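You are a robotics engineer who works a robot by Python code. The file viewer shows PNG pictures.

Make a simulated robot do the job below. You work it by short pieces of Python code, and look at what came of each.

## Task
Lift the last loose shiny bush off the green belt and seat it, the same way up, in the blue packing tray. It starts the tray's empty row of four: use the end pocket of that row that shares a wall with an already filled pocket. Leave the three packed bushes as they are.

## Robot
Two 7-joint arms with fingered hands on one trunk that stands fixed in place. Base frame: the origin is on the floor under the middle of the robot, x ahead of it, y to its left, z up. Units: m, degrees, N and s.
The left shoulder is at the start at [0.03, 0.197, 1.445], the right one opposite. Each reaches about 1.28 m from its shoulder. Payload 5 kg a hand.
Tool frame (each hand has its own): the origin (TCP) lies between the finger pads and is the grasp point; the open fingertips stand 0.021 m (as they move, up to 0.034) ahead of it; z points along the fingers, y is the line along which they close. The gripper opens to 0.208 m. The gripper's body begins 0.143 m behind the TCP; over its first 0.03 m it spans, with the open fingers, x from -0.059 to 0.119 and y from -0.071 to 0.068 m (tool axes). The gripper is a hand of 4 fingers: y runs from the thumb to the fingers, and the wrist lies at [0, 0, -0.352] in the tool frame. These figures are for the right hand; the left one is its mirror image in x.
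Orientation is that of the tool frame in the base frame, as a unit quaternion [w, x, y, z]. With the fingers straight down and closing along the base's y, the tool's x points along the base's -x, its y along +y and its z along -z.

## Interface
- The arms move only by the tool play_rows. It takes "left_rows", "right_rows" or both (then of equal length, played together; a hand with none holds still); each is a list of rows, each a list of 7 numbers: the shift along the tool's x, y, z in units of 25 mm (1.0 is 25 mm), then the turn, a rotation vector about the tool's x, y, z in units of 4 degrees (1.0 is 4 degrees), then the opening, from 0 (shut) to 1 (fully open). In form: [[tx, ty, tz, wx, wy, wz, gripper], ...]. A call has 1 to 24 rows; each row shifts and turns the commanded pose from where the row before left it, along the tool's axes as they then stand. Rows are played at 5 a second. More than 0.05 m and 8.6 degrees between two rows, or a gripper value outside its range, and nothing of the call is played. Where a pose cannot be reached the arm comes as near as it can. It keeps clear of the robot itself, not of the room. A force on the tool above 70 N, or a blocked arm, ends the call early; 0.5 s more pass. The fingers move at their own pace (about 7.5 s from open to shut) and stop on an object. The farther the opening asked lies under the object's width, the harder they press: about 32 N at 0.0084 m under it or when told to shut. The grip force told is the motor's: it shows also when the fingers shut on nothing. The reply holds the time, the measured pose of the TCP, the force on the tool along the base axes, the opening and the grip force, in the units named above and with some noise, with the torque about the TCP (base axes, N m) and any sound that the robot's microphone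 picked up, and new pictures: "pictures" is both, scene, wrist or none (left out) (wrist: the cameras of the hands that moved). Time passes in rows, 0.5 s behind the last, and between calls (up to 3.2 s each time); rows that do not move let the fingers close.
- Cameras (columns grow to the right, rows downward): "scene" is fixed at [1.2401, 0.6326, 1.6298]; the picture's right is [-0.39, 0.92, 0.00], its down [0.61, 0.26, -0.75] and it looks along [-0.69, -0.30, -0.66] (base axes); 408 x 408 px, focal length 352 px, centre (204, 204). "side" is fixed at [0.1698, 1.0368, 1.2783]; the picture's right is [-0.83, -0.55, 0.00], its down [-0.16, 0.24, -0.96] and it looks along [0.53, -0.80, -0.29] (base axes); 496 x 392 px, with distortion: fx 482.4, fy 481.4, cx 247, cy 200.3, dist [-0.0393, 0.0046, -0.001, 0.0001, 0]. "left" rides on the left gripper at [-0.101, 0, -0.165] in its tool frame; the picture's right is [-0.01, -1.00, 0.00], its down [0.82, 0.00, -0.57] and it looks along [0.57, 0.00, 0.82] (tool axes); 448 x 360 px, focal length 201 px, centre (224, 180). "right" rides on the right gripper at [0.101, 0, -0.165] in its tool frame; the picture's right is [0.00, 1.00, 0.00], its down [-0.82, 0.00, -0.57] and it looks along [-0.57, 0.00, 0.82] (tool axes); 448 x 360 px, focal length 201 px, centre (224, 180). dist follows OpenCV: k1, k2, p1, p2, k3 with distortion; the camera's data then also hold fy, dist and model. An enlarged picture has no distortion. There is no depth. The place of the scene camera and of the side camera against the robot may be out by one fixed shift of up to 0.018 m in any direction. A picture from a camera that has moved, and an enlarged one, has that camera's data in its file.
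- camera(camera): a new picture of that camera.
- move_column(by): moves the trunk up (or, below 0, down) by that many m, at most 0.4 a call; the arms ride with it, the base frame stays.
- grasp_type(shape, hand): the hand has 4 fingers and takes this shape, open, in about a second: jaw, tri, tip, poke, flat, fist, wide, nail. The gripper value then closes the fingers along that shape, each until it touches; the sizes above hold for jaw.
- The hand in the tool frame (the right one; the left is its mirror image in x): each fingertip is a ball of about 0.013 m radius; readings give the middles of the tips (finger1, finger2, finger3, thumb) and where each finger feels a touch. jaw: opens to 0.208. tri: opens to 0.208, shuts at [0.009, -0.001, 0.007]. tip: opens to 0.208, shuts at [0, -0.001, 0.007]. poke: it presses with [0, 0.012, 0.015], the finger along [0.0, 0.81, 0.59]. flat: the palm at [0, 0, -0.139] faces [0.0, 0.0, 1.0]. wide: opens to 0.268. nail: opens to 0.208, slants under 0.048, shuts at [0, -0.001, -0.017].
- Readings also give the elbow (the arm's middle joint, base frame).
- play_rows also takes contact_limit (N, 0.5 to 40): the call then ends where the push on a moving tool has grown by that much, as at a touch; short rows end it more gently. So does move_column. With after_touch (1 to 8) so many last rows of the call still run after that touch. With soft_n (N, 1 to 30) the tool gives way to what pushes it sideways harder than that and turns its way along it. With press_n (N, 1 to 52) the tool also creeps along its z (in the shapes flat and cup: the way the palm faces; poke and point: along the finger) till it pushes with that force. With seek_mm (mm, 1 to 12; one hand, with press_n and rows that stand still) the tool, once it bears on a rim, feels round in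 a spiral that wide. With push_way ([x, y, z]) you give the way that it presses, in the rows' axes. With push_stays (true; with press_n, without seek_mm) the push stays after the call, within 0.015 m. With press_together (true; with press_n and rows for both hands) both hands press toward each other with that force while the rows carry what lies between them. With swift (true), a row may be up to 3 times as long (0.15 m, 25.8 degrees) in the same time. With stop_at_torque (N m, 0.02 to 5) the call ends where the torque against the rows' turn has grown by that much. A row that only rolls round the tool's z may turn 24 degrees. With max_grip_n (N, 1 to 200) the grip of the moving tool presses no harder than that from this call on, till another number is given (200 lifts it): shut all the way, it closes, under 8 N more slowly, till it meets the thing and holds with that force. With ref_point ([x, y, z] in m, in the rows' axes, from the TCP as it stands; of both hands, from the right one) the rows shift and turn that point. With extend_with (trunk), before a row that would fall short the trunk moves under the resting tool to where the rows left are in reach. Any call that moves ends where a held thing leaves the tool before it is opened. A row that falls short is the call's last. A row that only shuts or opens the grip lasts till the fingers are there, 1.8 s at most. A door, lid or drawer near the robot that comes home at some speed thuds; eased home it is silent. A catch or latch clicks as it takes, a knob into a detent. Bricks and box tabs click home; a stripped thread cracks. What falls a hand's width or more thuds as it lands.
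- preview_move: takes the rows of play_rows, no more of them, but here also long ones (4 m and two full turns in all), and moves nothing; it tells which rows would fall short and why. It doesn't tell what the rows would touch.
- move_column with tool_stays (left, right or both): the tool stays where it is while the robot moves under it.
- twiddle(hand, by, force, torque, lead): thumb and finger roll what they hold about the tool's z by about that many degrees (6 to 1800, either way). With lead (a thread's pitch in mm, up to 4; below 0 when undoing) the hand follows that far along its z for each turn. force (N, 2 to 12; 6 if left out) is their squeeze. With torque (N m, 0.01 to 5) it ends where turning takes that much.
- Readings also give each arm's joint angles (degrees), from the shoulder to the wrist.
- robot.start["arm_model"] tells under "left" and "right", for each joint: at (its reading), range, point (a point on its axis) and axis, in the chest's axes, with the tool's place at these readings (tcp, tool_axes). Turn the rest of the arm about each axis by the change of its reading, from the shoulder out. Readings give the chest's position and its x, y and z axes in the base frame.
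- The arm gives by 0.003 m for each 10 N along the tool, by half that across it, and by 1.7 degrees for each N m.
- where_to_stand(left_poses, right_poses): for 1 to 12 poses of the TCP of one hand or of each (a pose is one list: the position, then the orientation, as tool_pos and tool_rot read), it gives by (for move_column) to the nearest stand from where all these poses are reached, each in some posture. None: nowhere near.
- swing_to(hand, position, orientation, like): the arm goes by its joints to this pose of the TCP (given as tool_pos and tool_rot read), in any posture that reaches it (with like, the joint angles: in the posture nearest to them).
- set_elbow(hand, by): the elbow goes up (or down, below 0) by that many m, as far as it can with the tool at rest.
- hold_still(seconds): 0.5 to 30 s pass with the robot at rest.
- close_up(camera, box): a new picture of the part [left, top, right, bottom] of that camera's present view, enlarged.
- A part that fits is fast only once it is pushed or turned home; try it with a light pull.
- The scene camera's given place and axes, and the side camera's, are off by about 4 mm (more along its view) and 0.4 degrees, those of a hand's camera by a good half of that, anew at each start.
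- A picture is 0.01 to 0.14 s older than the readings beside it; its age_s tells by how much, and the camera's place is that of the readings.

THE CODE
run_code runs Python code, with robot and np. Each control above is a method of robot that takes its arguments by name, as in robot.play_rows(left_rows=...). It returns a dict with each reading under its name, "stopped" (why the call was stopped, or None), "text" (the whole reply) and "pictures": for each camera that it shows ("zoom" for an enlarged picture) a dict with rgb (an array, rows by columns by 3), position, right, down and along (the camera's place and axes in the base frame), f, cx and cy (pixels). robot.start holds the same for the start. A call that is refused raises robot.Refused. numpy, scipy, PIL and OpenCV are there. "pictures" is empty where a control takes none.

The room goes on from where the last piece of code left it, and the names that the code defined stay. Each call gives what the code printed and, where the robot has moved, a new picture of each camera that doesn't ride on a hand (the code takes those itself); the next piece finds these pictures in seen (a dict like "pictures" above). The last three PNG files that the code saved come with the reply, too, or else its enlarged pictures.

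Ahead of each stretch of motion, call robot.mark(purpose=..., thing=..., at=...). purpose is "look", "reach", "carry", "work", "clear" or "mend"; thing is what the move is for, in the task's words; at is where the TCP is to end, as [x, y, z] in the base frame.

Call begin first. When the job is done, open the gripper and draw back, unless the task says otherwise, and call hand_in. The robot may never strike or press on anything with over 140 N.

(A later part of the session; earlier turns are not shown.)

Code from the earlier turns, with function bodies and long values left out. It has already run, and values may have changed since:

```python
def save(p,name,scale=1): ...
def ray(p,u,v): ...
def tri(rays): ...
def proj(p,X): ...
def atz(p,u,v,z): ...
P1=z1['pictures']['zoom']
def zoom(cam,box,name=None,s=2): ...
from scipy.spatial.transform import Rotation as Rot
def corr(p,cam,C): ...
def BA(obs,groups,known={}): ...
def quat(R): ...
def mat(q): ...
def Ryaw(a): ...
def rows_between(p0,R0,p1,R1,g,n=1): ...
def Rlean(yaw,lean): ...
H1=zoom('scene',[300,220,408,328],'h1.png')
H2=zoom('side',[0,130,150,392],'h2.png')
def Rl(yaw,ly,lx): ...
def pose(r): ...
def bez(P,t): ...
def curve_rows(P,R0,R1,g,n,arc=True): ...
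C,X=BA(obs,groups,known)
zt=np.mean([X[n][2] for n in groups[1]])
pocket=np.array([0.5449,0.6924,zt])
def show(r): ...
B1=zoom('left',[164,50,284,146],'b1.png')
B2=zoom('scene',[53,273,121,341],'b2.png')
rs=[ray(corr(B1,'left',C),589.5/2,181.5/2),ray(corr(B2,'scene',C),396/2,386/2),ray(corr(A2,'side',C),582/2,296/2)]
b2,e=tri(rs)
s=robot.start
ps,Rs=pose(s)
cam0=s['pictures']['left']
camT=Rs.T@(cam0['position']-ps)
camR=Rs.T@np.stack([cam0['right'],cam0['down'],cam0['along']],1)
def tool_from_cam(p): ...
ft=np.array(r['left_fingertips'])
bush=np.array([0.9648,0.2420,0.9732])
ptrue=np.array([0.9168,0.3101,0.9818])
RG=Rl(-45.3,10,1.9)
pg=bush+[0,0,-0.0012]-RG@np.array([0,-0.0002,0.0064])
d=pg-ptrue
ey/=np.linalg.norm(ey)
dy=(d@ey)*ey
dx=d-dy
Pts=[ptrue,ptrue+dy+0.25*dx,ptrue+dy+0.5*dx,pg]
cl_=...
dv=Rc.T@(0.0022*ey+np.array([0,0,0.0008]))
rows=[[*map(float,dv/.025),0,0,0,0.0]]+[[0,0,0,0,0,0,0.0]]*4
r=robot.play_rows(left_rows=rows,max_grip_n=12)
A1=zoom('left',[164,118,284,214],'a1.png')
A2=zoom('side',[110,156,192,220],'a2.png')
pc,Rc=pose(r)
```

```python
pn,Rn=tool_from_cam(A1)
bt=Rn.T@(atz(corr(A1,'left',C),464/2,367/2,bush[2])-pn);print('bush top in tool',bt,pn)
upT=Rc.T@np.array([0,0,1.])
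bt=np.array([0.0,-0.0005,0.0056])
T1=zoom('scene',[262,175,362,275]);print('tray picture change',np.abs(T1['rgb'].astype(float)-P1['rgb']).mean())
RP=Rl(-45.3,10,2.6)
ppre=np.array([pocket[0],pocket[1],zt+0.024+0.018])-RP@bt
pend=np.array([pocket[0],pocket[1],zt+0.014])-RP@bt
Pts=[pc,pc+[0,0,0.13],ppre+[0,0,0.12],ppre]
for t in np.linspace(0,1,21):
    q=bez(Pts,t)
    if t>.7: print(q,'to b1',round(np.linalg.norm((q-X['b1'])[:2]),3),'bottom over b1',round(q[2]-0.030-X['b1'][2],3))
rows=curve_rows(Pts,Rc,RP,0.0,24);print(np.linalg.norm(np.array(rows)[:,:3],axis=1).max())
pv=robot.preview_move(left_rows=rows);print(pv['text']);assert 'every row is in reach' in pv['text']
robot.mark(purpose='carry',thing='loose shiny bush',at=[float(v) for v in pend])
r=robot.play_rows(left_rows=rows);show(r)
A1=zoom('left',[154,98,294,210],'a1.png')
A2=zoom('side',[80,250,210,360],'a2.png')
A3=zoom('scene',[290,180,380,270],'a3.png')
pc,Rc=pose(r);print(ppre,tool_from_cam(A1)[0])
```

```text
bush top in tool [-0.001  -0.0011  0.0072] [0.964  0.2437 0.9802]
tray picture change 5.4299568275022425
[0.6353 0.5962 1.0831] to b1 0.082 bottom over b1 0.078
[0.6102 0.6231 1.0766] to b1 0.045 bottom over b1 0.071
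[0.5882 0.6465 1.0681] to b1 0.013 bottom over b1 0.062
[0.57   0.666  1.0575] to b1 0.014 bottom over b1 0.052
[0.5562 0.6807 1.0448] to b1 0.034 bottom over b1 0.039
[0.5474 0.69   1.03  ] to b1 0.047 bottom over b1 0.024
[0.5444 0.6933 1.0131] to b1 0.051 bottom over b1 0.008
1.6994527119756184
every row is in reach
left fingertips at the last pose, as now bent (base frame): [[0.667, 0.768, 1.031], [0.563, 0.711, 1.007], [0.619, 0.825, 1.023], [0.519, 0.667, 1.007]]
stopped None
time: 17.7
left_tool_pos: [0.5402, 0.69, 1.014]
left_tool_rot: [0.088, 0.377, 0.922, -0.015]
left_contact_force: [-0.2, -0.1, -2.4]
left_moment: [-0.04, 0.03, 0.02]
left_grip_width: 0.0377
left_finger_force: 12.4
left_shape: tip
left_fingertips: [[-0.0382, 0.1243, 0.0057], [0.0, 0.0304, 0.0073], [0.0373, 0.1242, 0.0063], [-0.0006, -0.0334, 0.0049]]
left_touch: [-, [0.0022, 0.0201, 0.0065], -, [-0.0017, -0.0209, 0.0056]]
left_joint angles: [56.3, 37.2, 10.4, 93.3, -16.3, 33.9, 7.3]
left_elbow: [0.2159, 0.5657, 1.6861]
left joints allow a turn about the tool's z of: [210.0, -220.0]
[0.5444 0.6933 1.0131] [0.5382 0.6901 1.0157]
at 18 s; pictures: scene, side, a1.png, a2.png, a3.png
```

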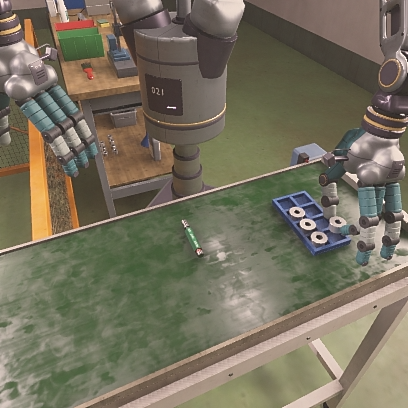

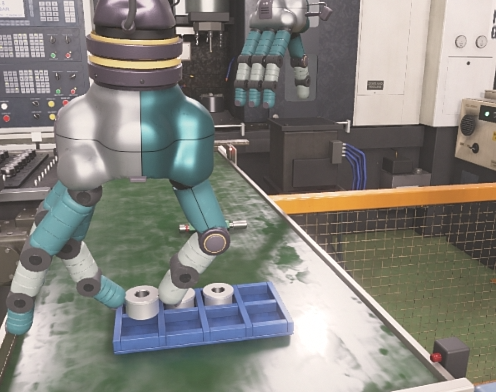

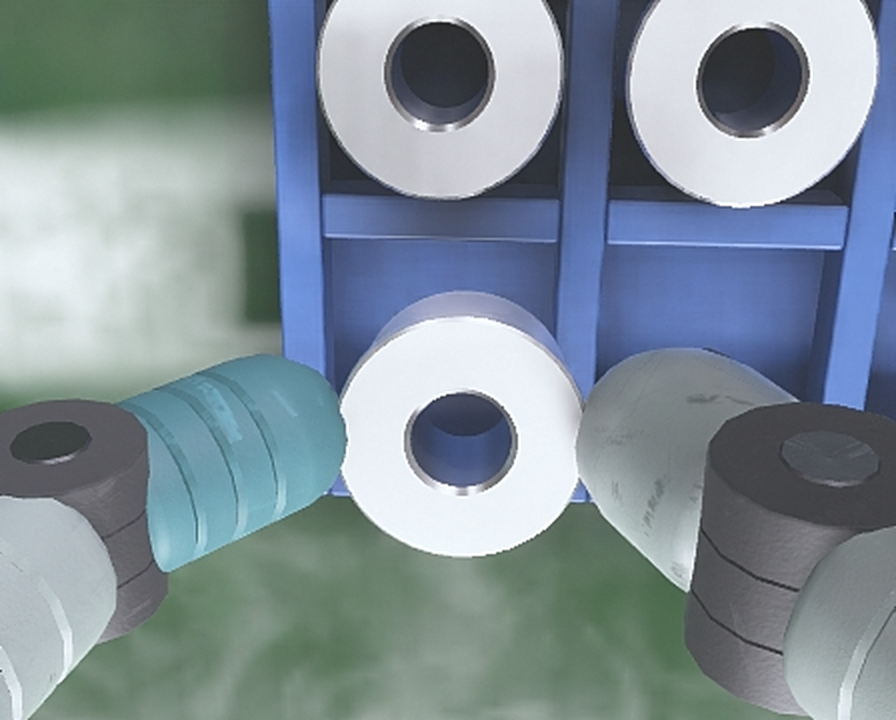

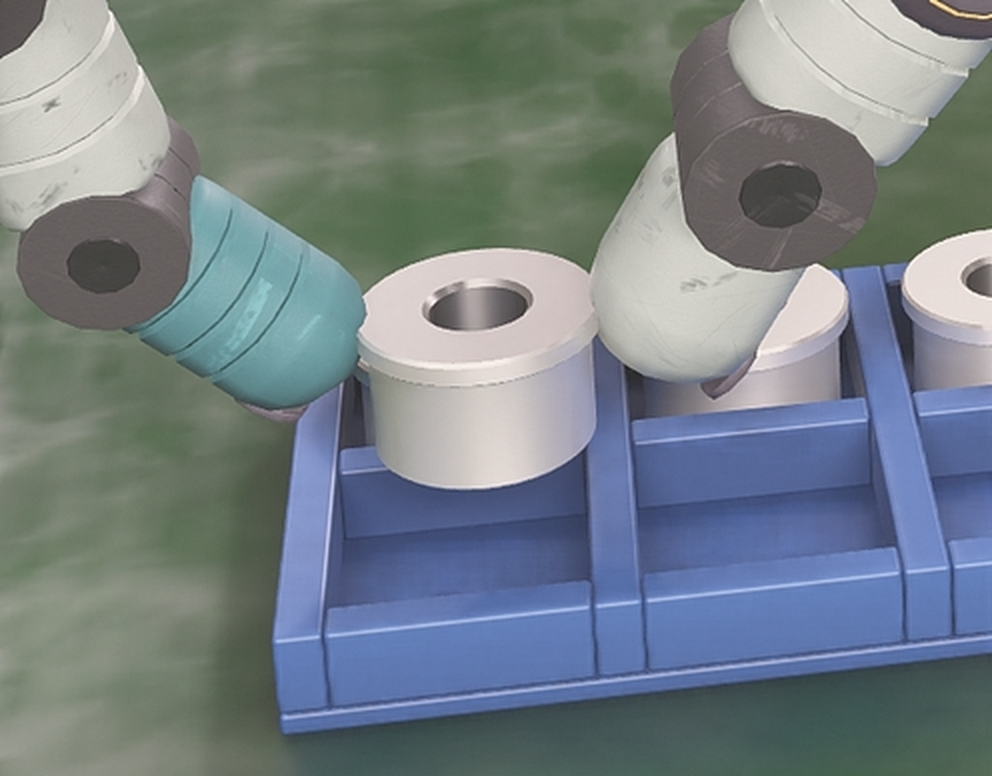

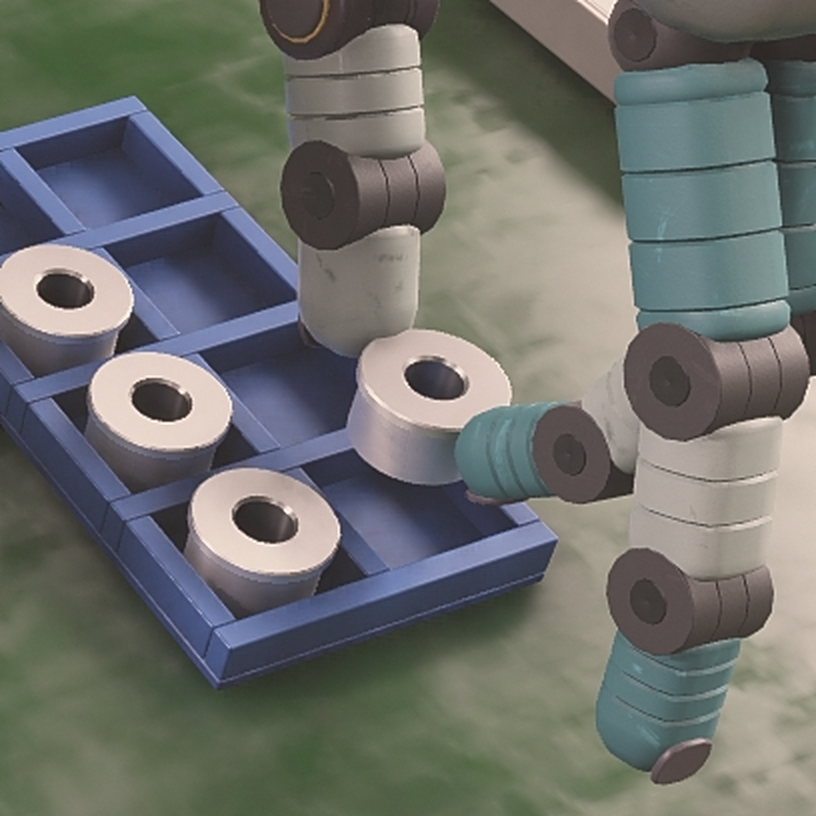

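```python
bh,e=tri([ray(corr(A2,'side',C),477/2,305/2),ray(corr(A3,'scene',C),436/2,377/2)]);print('held bush',bh,e)
a=corr(A2,'side',C);q=np.array([atz(a,u/2,v/2,zt) for u,v in [(326,609),(340,474),(583,452),(591,582)]]);print('pocket side',q.mean(0))
print('b1 scene',atz(corr(A3,'scene',C),265/2,520/2,X['b1'][2]),X['b1'])
a=corr(A1,'left',C)
b1h=atz(a,440/2,74/2,X['b1'][2]);b2h=atz(a,753/2,79/2,X['b1'][2]);bhh=atz(a,461/2,442/2,bh[2])
print('hand cam',b1h,b2h,np.linalg.norm(b1h-b2h),bhh,'held rel b1',bhh-b1h,'fixed cams',bh-X['b1'],'want',pocket-X['b1'])
print('pocket edge',atz(a,323/2,237/2,zt),atz(a,557/2,241/2,zt),atz(a,335/2,496/2,zt),atz(a,585/2,502/2,zt))
a=corr(H1,'scene',C);o1,d1=ray(a,0,668/2);_,d2=ray(a,816/2,313/2);n=np.cross(d1,d2);RL=[]
for p,c,uv in [(H2,'side',(3,712)),(H2,'side',(112,452))]:
    o,d=ray(corr(p,c,C),uv[0]/2,uv[1]/2);RL.append(o+d*((o1-o)@n)/(d@n))
print(RL)
ur=(RL[1]-RL[0]);ur[2]=0;ur/=np.linalg.norm(ur);nr=np.array([-ur[1],ur[0],0])
def railgap(w):
    s=(w-RL[0])@nr;h=w[2]-RL[0][2]
    return np.hypot(max(-s,s-0.01,0),max(h,0))-0.0133
for yaw in (-45.3,-38,-33,-28):
  for ly,lx in((10,2.6),(9,3.2)):
    R=Rl(yaw,ly,lx);p=np.array([pocket[0],pocket[1],zt+0.014])-R@bt
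    print(yaw,ly,lx,'tilt',round(np.degrees(np.arccos((R@upT)[2])),1),[[round(1000*railgap(p+R@np.array([x,y,z]))) for y,z in((.124,.006),(.135,.001),(.145,-.0045),(.155,-.012),(.164,-.02))] for x in(-.038,.037)])
```

```text
held bush [0.5405 0.6896 1.0066] [0.0001, 0.0001]
pocket side [0.5448 0.6929 0.9656]
b1 scene [0.5808 0.6568 0.9756] [0.5807 0.657  0.9756]
hand cam [0.5788 0.6562 0.9756] [0.5435 0.6209 0.9756] 0.049916667506724736 [0.5389 0.6886 1.0066] held rel b1 [-0.0398  0.0324  0.031 ] fixed cams [-0.0401  0.0326  0.031 ] want [-0.0358  0.0354 -0.01  ]
pocket edge [0.5732 0.6913 0.9656] [0.5441 0.6619 0.9656] [0.5372 0.7261 0.9656] [0.5032 0.6917 0.9656]
[array([0.5926, 0.8443, 0.9749]), array([0.7329, 0.715 , 0.9758])]
-45.3 10 2.6 tilt 0.8 [[14, 11, 14, 22, 31], [5, -2, 1, 9, 19]]
-45.3 9 3.2 tilt 1.6 [[14, 12, 15, 23, 32], [6, 0, 4, 12, 22]]
-38 10 2.6 tilt 0.8 [[10, 9, 14, 22, 32], [10, 2, 2, 9, 18]]
-38 9 3.2 tilt 1.6 [[11, 10, 15, 23, 33], [10, 3, 4, 12, 20]]
-33 10 2.6 tilt 0.8 [[9, 9, 14, 22, 32], [15, 6, 3, 9, 17]]
-33 9 3.2 tilt 1.6 [[10, 10, 15, 23, 33], [15, 7, 5, 12, 20]]
-28 10 2.6 tilt 0.8 [[9, 9, 14, 22, 32], [20, 11, 7, 10, 17]]
-28 9 3.2 tilt 1.6 [[9, 10, 15, 23, 33], [20, 12, 9, 12, 20]]
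at 18 s; pictures: none, as the robot has not moved
```

```python
RP=Rl(-31,9.4,2.9)
bt=Rc.T@(bh-pc);print(bt)
pocket=np.array([0.5449,0.6925,zt])
p1=np.array([pocket[0],pocket[1],zt+0.024+0.005])-RP@bt
r=robot.play_rows(left_rows=curve_rows([pc,p1],Rc,RP,0.0,6));show(r)
A1=zoom('left',[154,98,294,210],'a1.png')
A2=zoom('side',[80,250,210,360],'a2.png')
A3=zoom('scene',[290,180,380,270],'a3.png')
pc,Rc=pose(r);print(p1,tool_from_cam(A1)[0],np.degrees(np.arccos((Rc@upT)[2])))
```

```text
[ 0.0008 -0.0003  0.0074]
stopped None
time: 19.3
left_tool_pos: [0.5449, 0.6938, 1.0024]
left_tool_rot: [0.089, 0.266, 0.96, 0.003]
left_contact_force: [-0.6, 0.0, -1.3]
left_moment: [-0.03, 0.01, -0.04]
left_grip_width: 0.0377
left_finger_force: 12.0
left_shape: tip
left_fingertips: [[-0.0382, 0.1243, 0.0057], [0.0, 0.0304, 0.0073], [0.0373, 0.1242, 0.0063], [-0.0006, -0.0334, 0.0049]]
left_touch: [-, [0.0019, 0.0204, 0.0076], -, [-0.0019, -0.0214, 0.0059]]
left_joint angles: [53.1, 37.3, 6.4, 95.3, -16.6, 28.4, 22.0]
left_elbow: [0.2284, 0.5599, 1.6893]
left joints allow a turn about the tool's z of: [230.0, -210.0]
[0.5445 0.6927 1.002 ] [0.5452 0.6931 1.0033] 1.2972356809731223
at 19 s; pictures: scene, side, a1.png, a2.png, a3.png
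```

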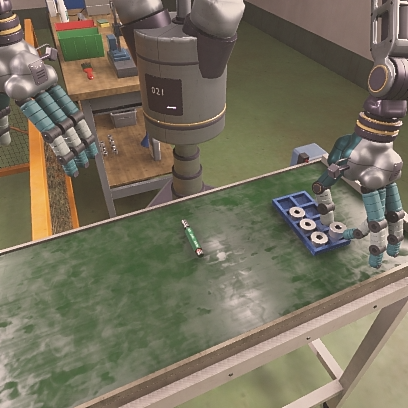

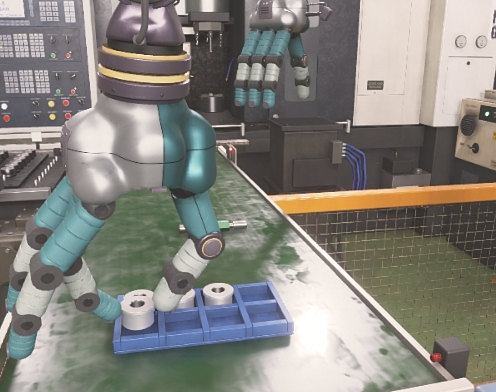

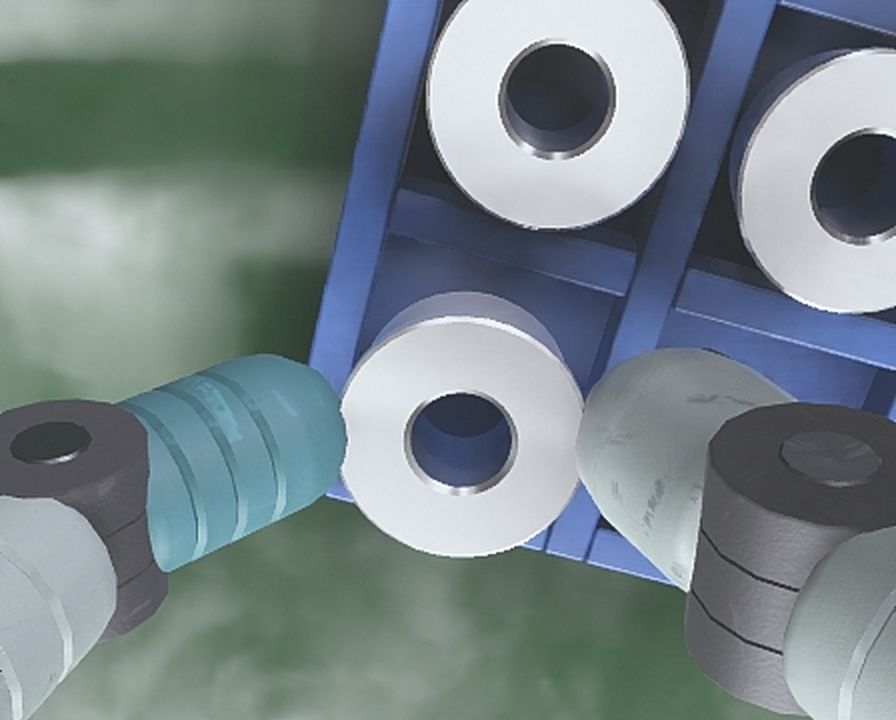

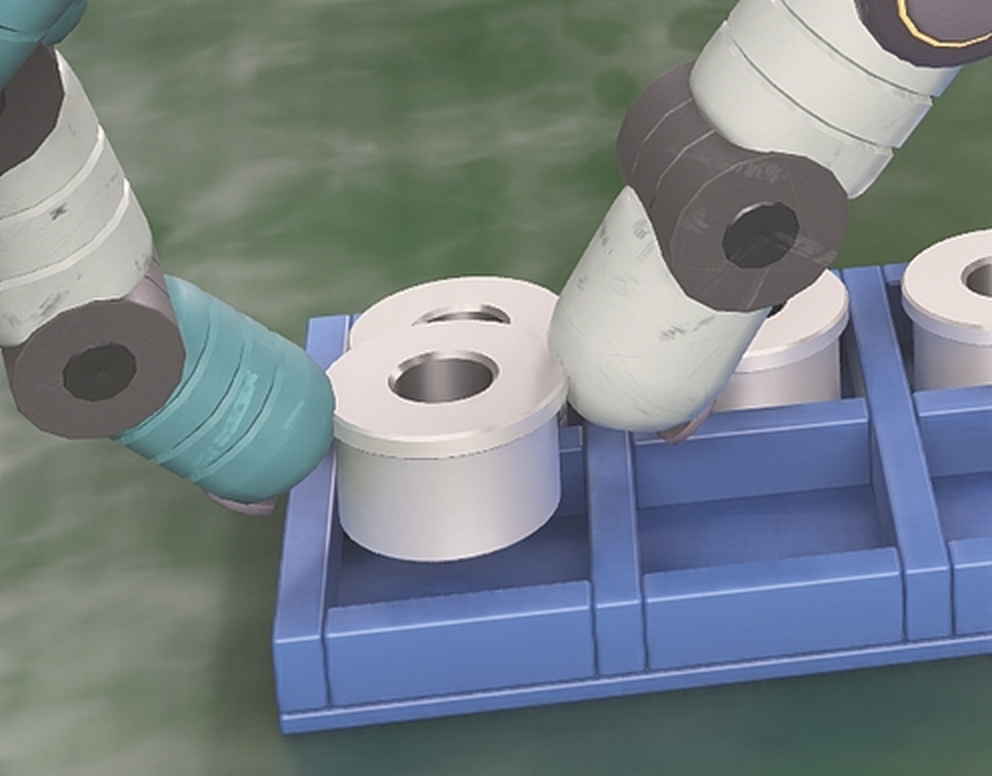

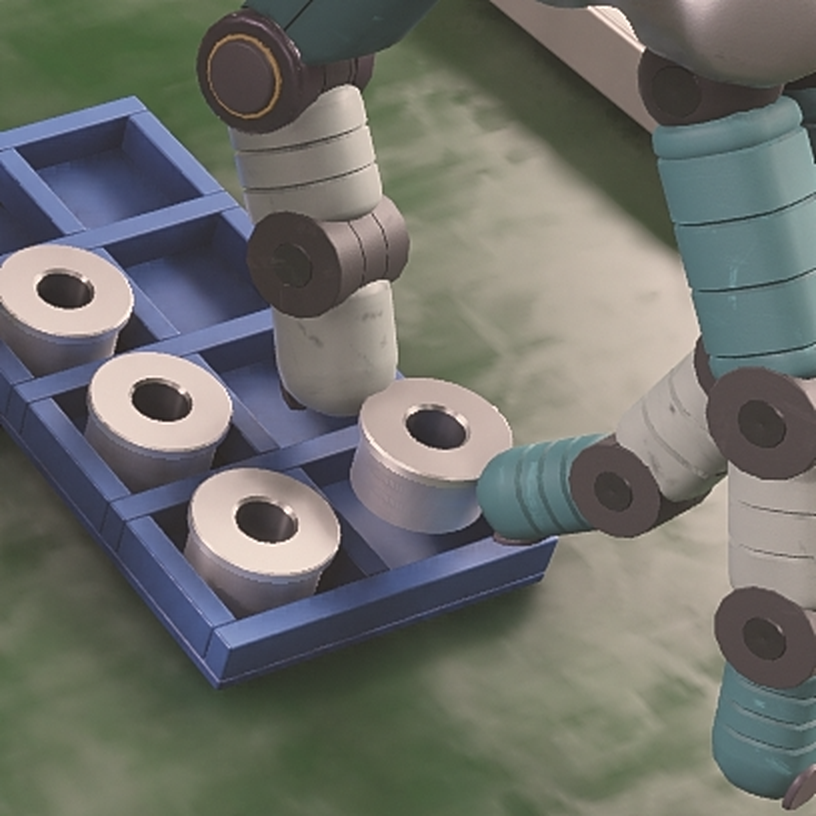

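```python
bh,e=tri([ray(corr(A2,'side',C),443/2,376/2),ray(corr(A3,'scene',C),437/2,427/2)]);print('held bush',bh,e,bh-pocket)
bot=bh-0.024*(Rc@upT);off=pocket-bot;off[2]=0;print('bottom',bot,'offset',off)
assert np.linalg.norm(off)<0.003
steps=[off*0.6+[0,0,-0.002],off*0.4+[0,0,-0.0025]]+[np.array([0,0,-0.0025])]*3+[np.array([0,0,-0.0012])]*6
rows=[[*map(float,Rc.T@s/.025),0,0,0,0.0] for s in steps]
r=robot.play_rows(left_rows=rows,contact_limit=3);show(r)
A1=zoom('left',[154,98,294,210],'a1.png')
A2=zoom('side',[80,250,210,360],'a2.png')
A3=zoom('scene',[290,180,380,270],'a3.png')
pc,Rc=pose(r)
```

```text
held bush [0.5457 0.6936 0.9938] [0.0, 0.0] [0.0008 0.0011 0.0282]
bottom [0.5459 0.694  0.9698] offset [-0.001  -0.0015  0.    ]
stopped stopped in row 7 (left hand): the force on the tool changed by as much as was asked; the commanded pose now lies on the row's line, as far along as the tool got
time: 21.1
left_tool_pos: [0.5438, 0.6922, 0.99]
left_tool_rot: [0.086, 0.267, 0.96, 0.005]
left_contact_force: [-0.2, -0.1, -1.1]
left_moment: [-0.04, 0.0, -0.01]
left_grip_width: 0.0376
left_finger_force: 11.9
left_shape: tip
left_fingertips: [[-0.0382, 0.1243, 0.0057], [0.0, 0.0304, 0.0073], [0.0373, 0.1242, 0.0063], [-0.0006, -0.0334, 0.0049]]
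left_touch: [-, [0.0027, 0.0208, 0.0089], -, [-0.0019, -0.0209, 0.006]]
left_joint angles: [52.9, 38.2, 6.0, 95.4, -16.8, 27.3, 21.9]
left_elbow: [0.233, 0.5608, 1.6846]
left joints allow a turn about the tool's z of: [230.0, -210.0]
stopped in row 7 (left hand): the force on the tool changed by as much as was asked; the commanded pose now lies on the row's line, as far along as the tool got
at 21 s; pictures: scene, side, a1.png, a2.png, a3.png
```

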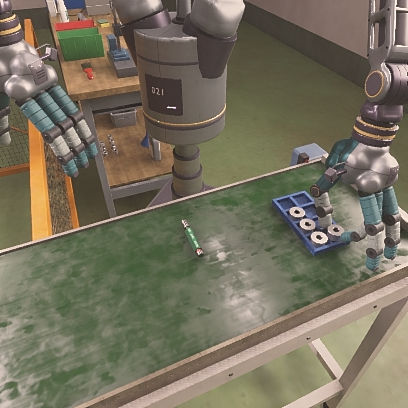

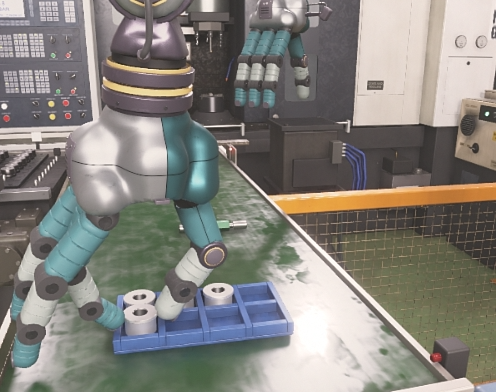

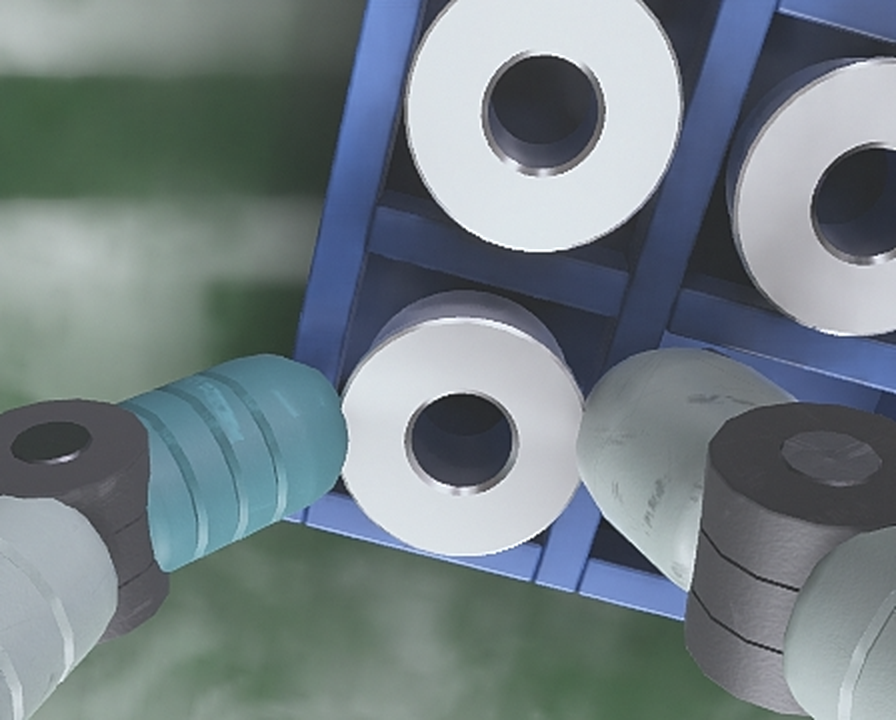

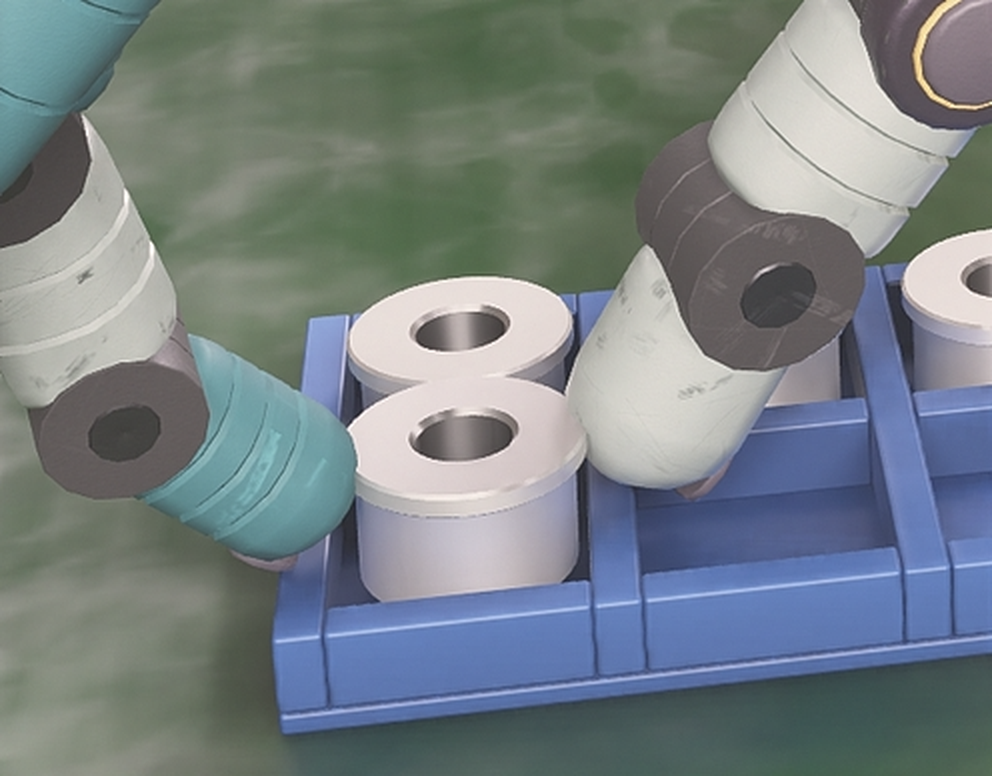

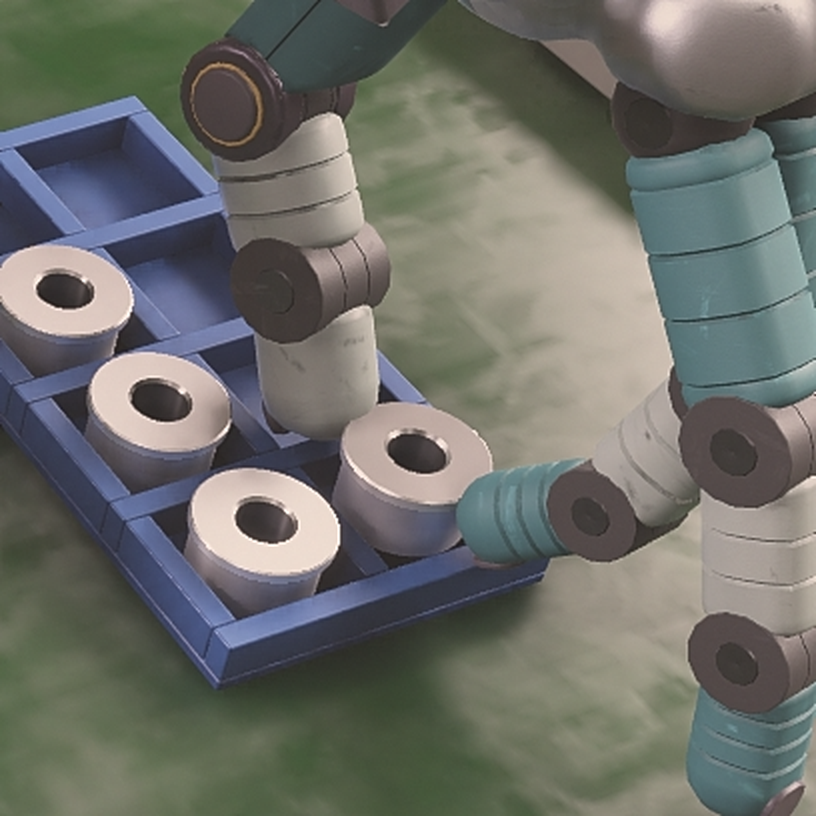

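```python
bh,e=tri([ray(corr(A2,'side',C),462/2,434/2),ray(corr(A3,'scene',C),417/2,451/2)]);print('held bush',bh,e,bh-pocket)
assert np.linalg.norm((bh-pocket)[:2])<0.002 and bh[2]-0.024<zt-0.005
pup=pc+[0,0,0.15]
robot.mark(purpose='clear',thing='loose shiny bush',at=[float(v) for v in pup])
r=robot.play_rows(left_rows=[[0,0,0,0,0,0,0.051/0.208]]*2);show(r)
A1=zoom('left',[154,98,294,210],'a1.png')
A2=zoom('side',[80,250,210,360],'a2.png')
A3=zoom('scene',[290,180,380,270],'a3.png')
pc,Rc=pose(r)
```

```text
held bush [0.5448 0.691  0.9822] [0.0001, 0.0001] [-0.0001 -0.0015  0.0166]
stopped None
time: 22.9
left_tool_pos: [0.5429, 0.6929, 0.9901]
left_tool_rot: [0.087, 0.268, 0.96, 0.006]
left_contact_force: [-0.7, 2.3, -1.0]
left_mean force: [-0.77, 1.3, 0.24]
left_moment: [0.07, 0.04, -0.13]
left_grip_width: 0.0533
left_finger_force: 0.0
left_shape: tip
left_fingertips: [[-0.037, 0.1629, -0.0189], [0.0, 0.0389, 0.0093], [0.0373, 0.163, -0.0188], [0.0, -0.0436, 0.0058]]
left_touch: [-, -, -, [-0.0095, -0.0487, 0.0214]]
left_joint angles: [52.9, 38.2, 5.9, 95.5, -16.9, 27.2, 21.9]
left_elbow: [0.2319, 0.562, 1.6839]
left joints allow a turn about the tool's z of: [230.0, -210.0]
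at 23 s; pictures: scene, side, a1.png, a2.png, a3.png
```

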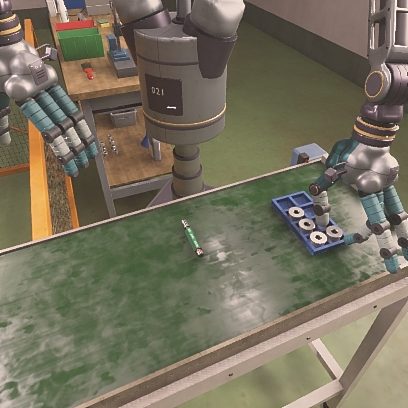

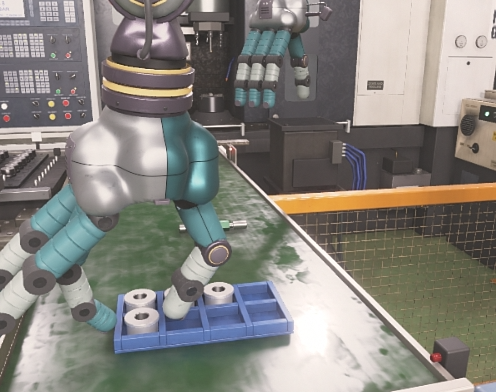

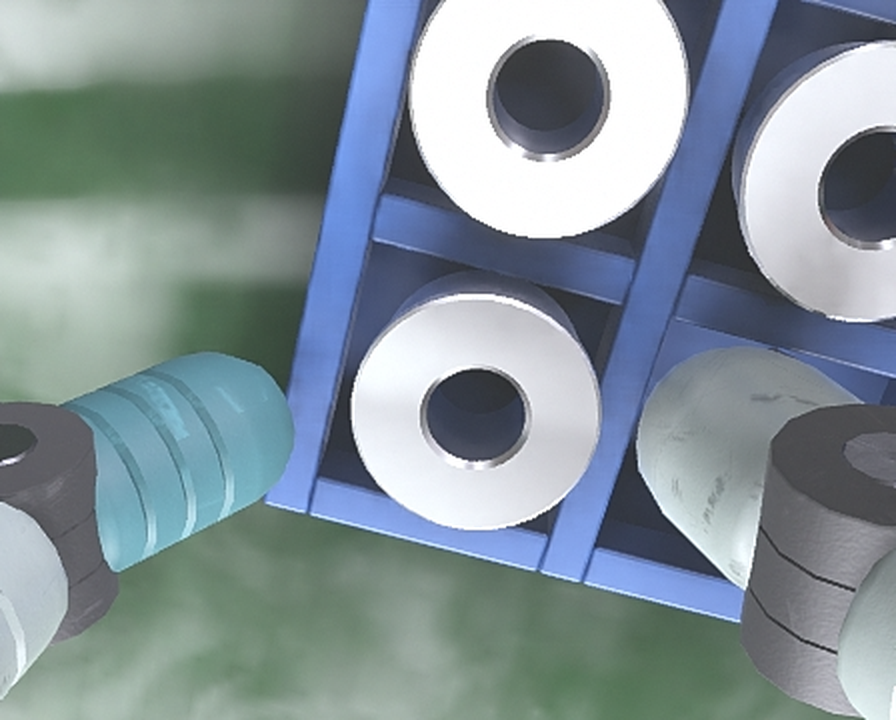

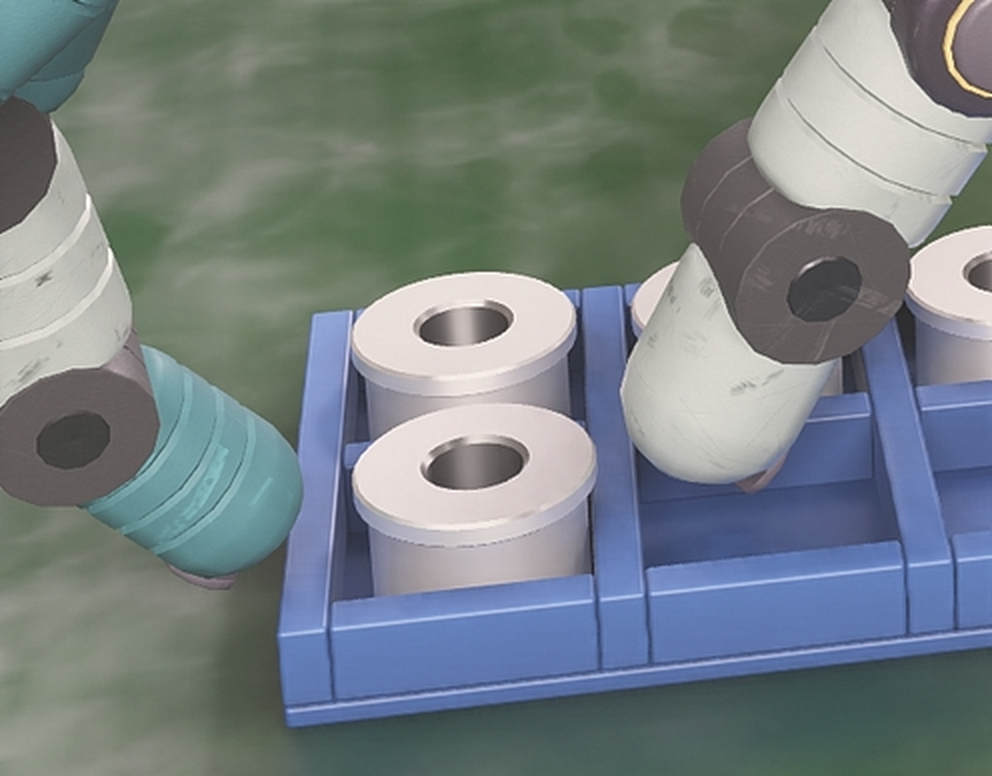

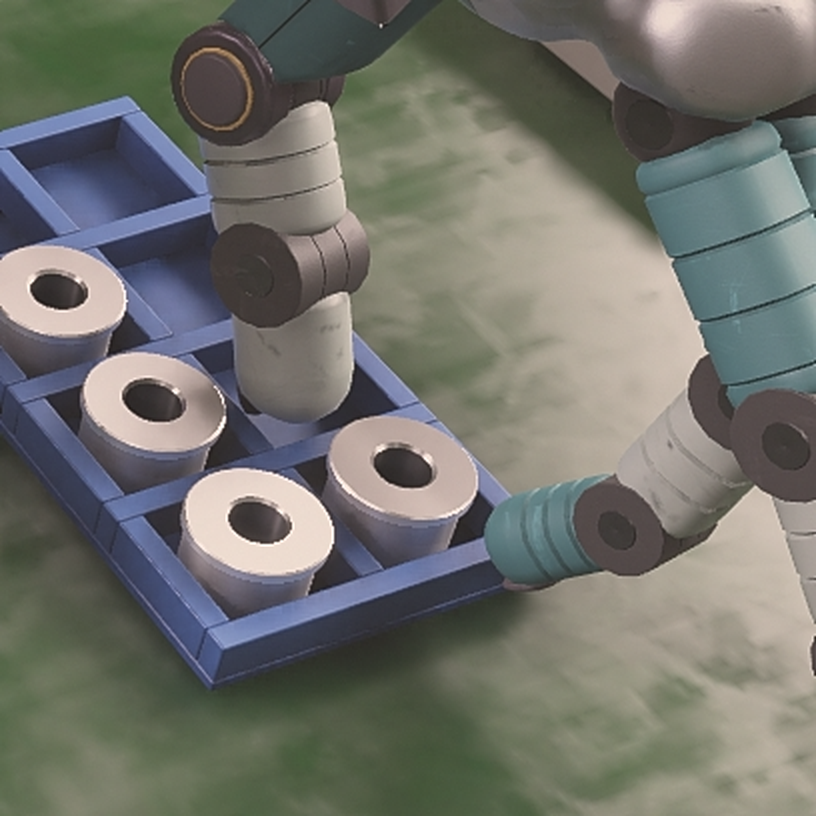

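```python
away=np.array([-0.707,0.707,0])
rows=curve_rows([pc,pc+0.006*away+[0,0,0.02],pup+0.005*away],Rc,Rc,0.051/0.208,12)
for i in range(5,12): rows[i][6]=0.45
r=robot.play_rows(left_rows=rows);show(r)
F1=zoom('scene',[262,175,362,275],'f1.png')
F2=zoom('side',[105,255,305,375],'f2.png')
c=robot.camera(camera='left');save(c['pictures']['left'],'l.png',2)
```

```text
stopped None
time: 25.7
left_tool_pos: [0.543, 0.6958, 1.141]
left_tool_rot: [0.087, 0.267, 0.96, 0.005]
left_contact_force: [0.0, 0.3, 0.1]
left_moment: [0.0, 0.0, -0.02]
left_grip_width: 0.0922
left_finger_force: 0.0
left_shape: tip
left_fingertips: [[-0.0366, 0.164, -0.0187], [0.0, 0.0585, 0.0094], [0.0368, 0.1647, -0.0196], [0.0001, -0.0615, 0.0065]]
left_joint angles: [51.6, 25.4, 7.4, 96.4, -13.2, 39.2, 20.6]
left_elbow: [0.1882, 0.5159, 1.7683]
left joints allow a turn about the tool's z of: [220.0, -210.0]
at 26 s; pictures: scene, side, f1.png, f2.png, l.png
```

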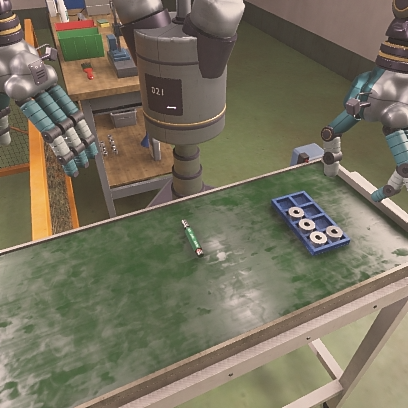

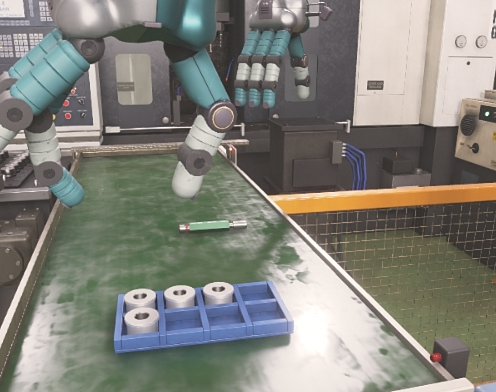

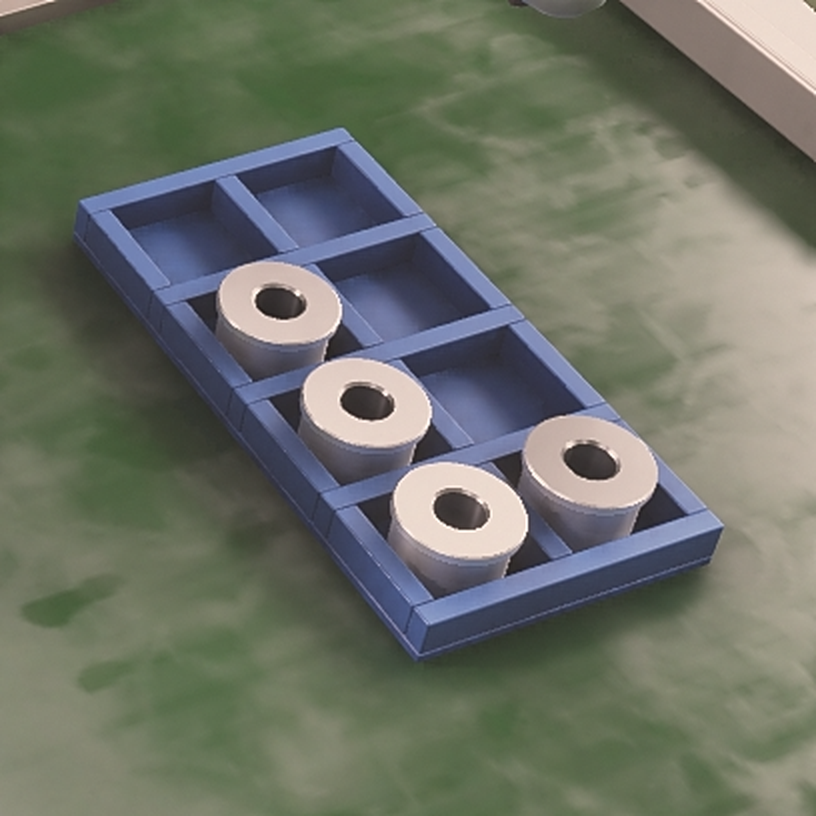

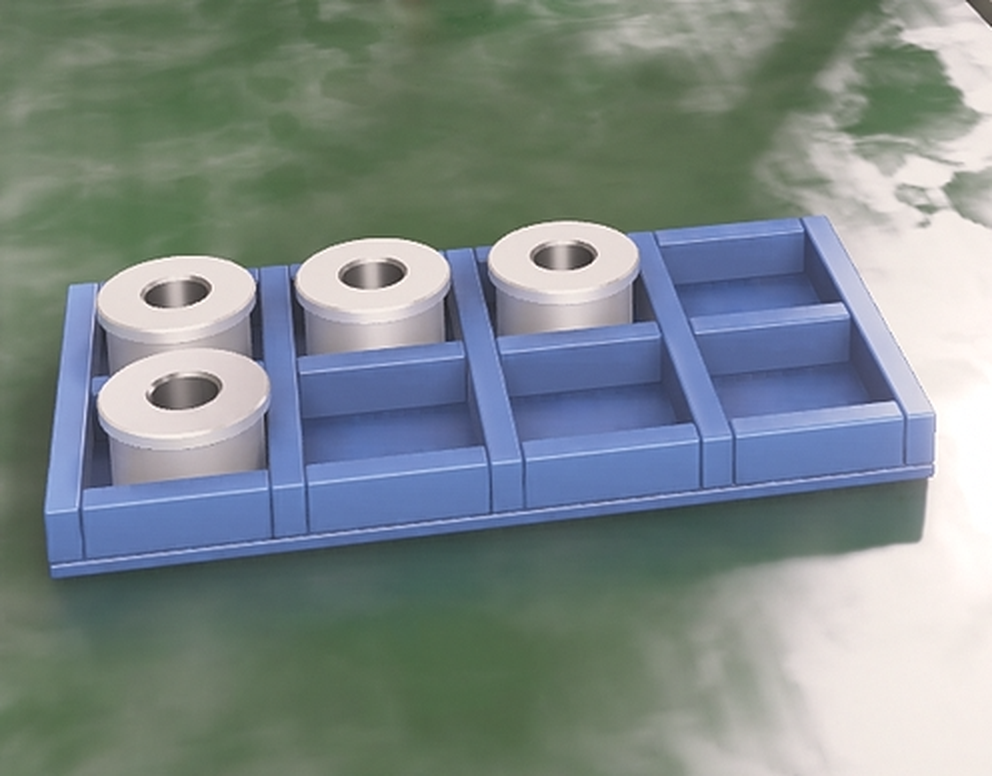

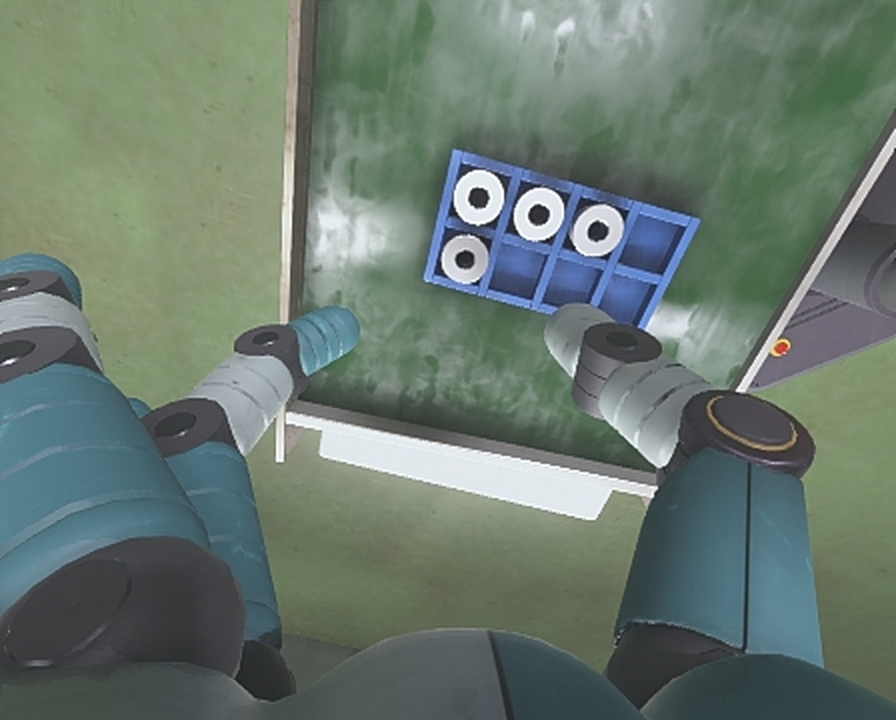

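```python
for k,a,b in [('new',(591,460),(184,391)),('b1',(461,510),(176,293)),('b2',(367,402),(373,274)),('b3',(280,301),(564,256))]:
    Y,e=tri([ray(corr(F1,'scene',C),a[0]/2,a[1]/2),ray(corr(F2,'side',C),b[0]/2,b[1]/2)]);print(k,Y,e,Y-X[k] if k in X else '')
```

```text
new [0.5449 0.6886 0.9756] [0.0, 0.0] 
b1 [0.5818 0.6551 0.9754] [0.0001, 0.0001] [ 0.0011 -0.0019 -0.0001]
b2 [0.5464 0.6198 0.9755] [0.0001, 0.0001] [ 0.0012 -0.002  -0.0002]
b3 [0.5108 0.5846 0.9757] [0.0, 0.0] [ 0.0009 -0.0021  0.    ]
at 26 s; pictures: none, as the robot has not moved
```

Request:
hand_in()

```text
Handed in.
```

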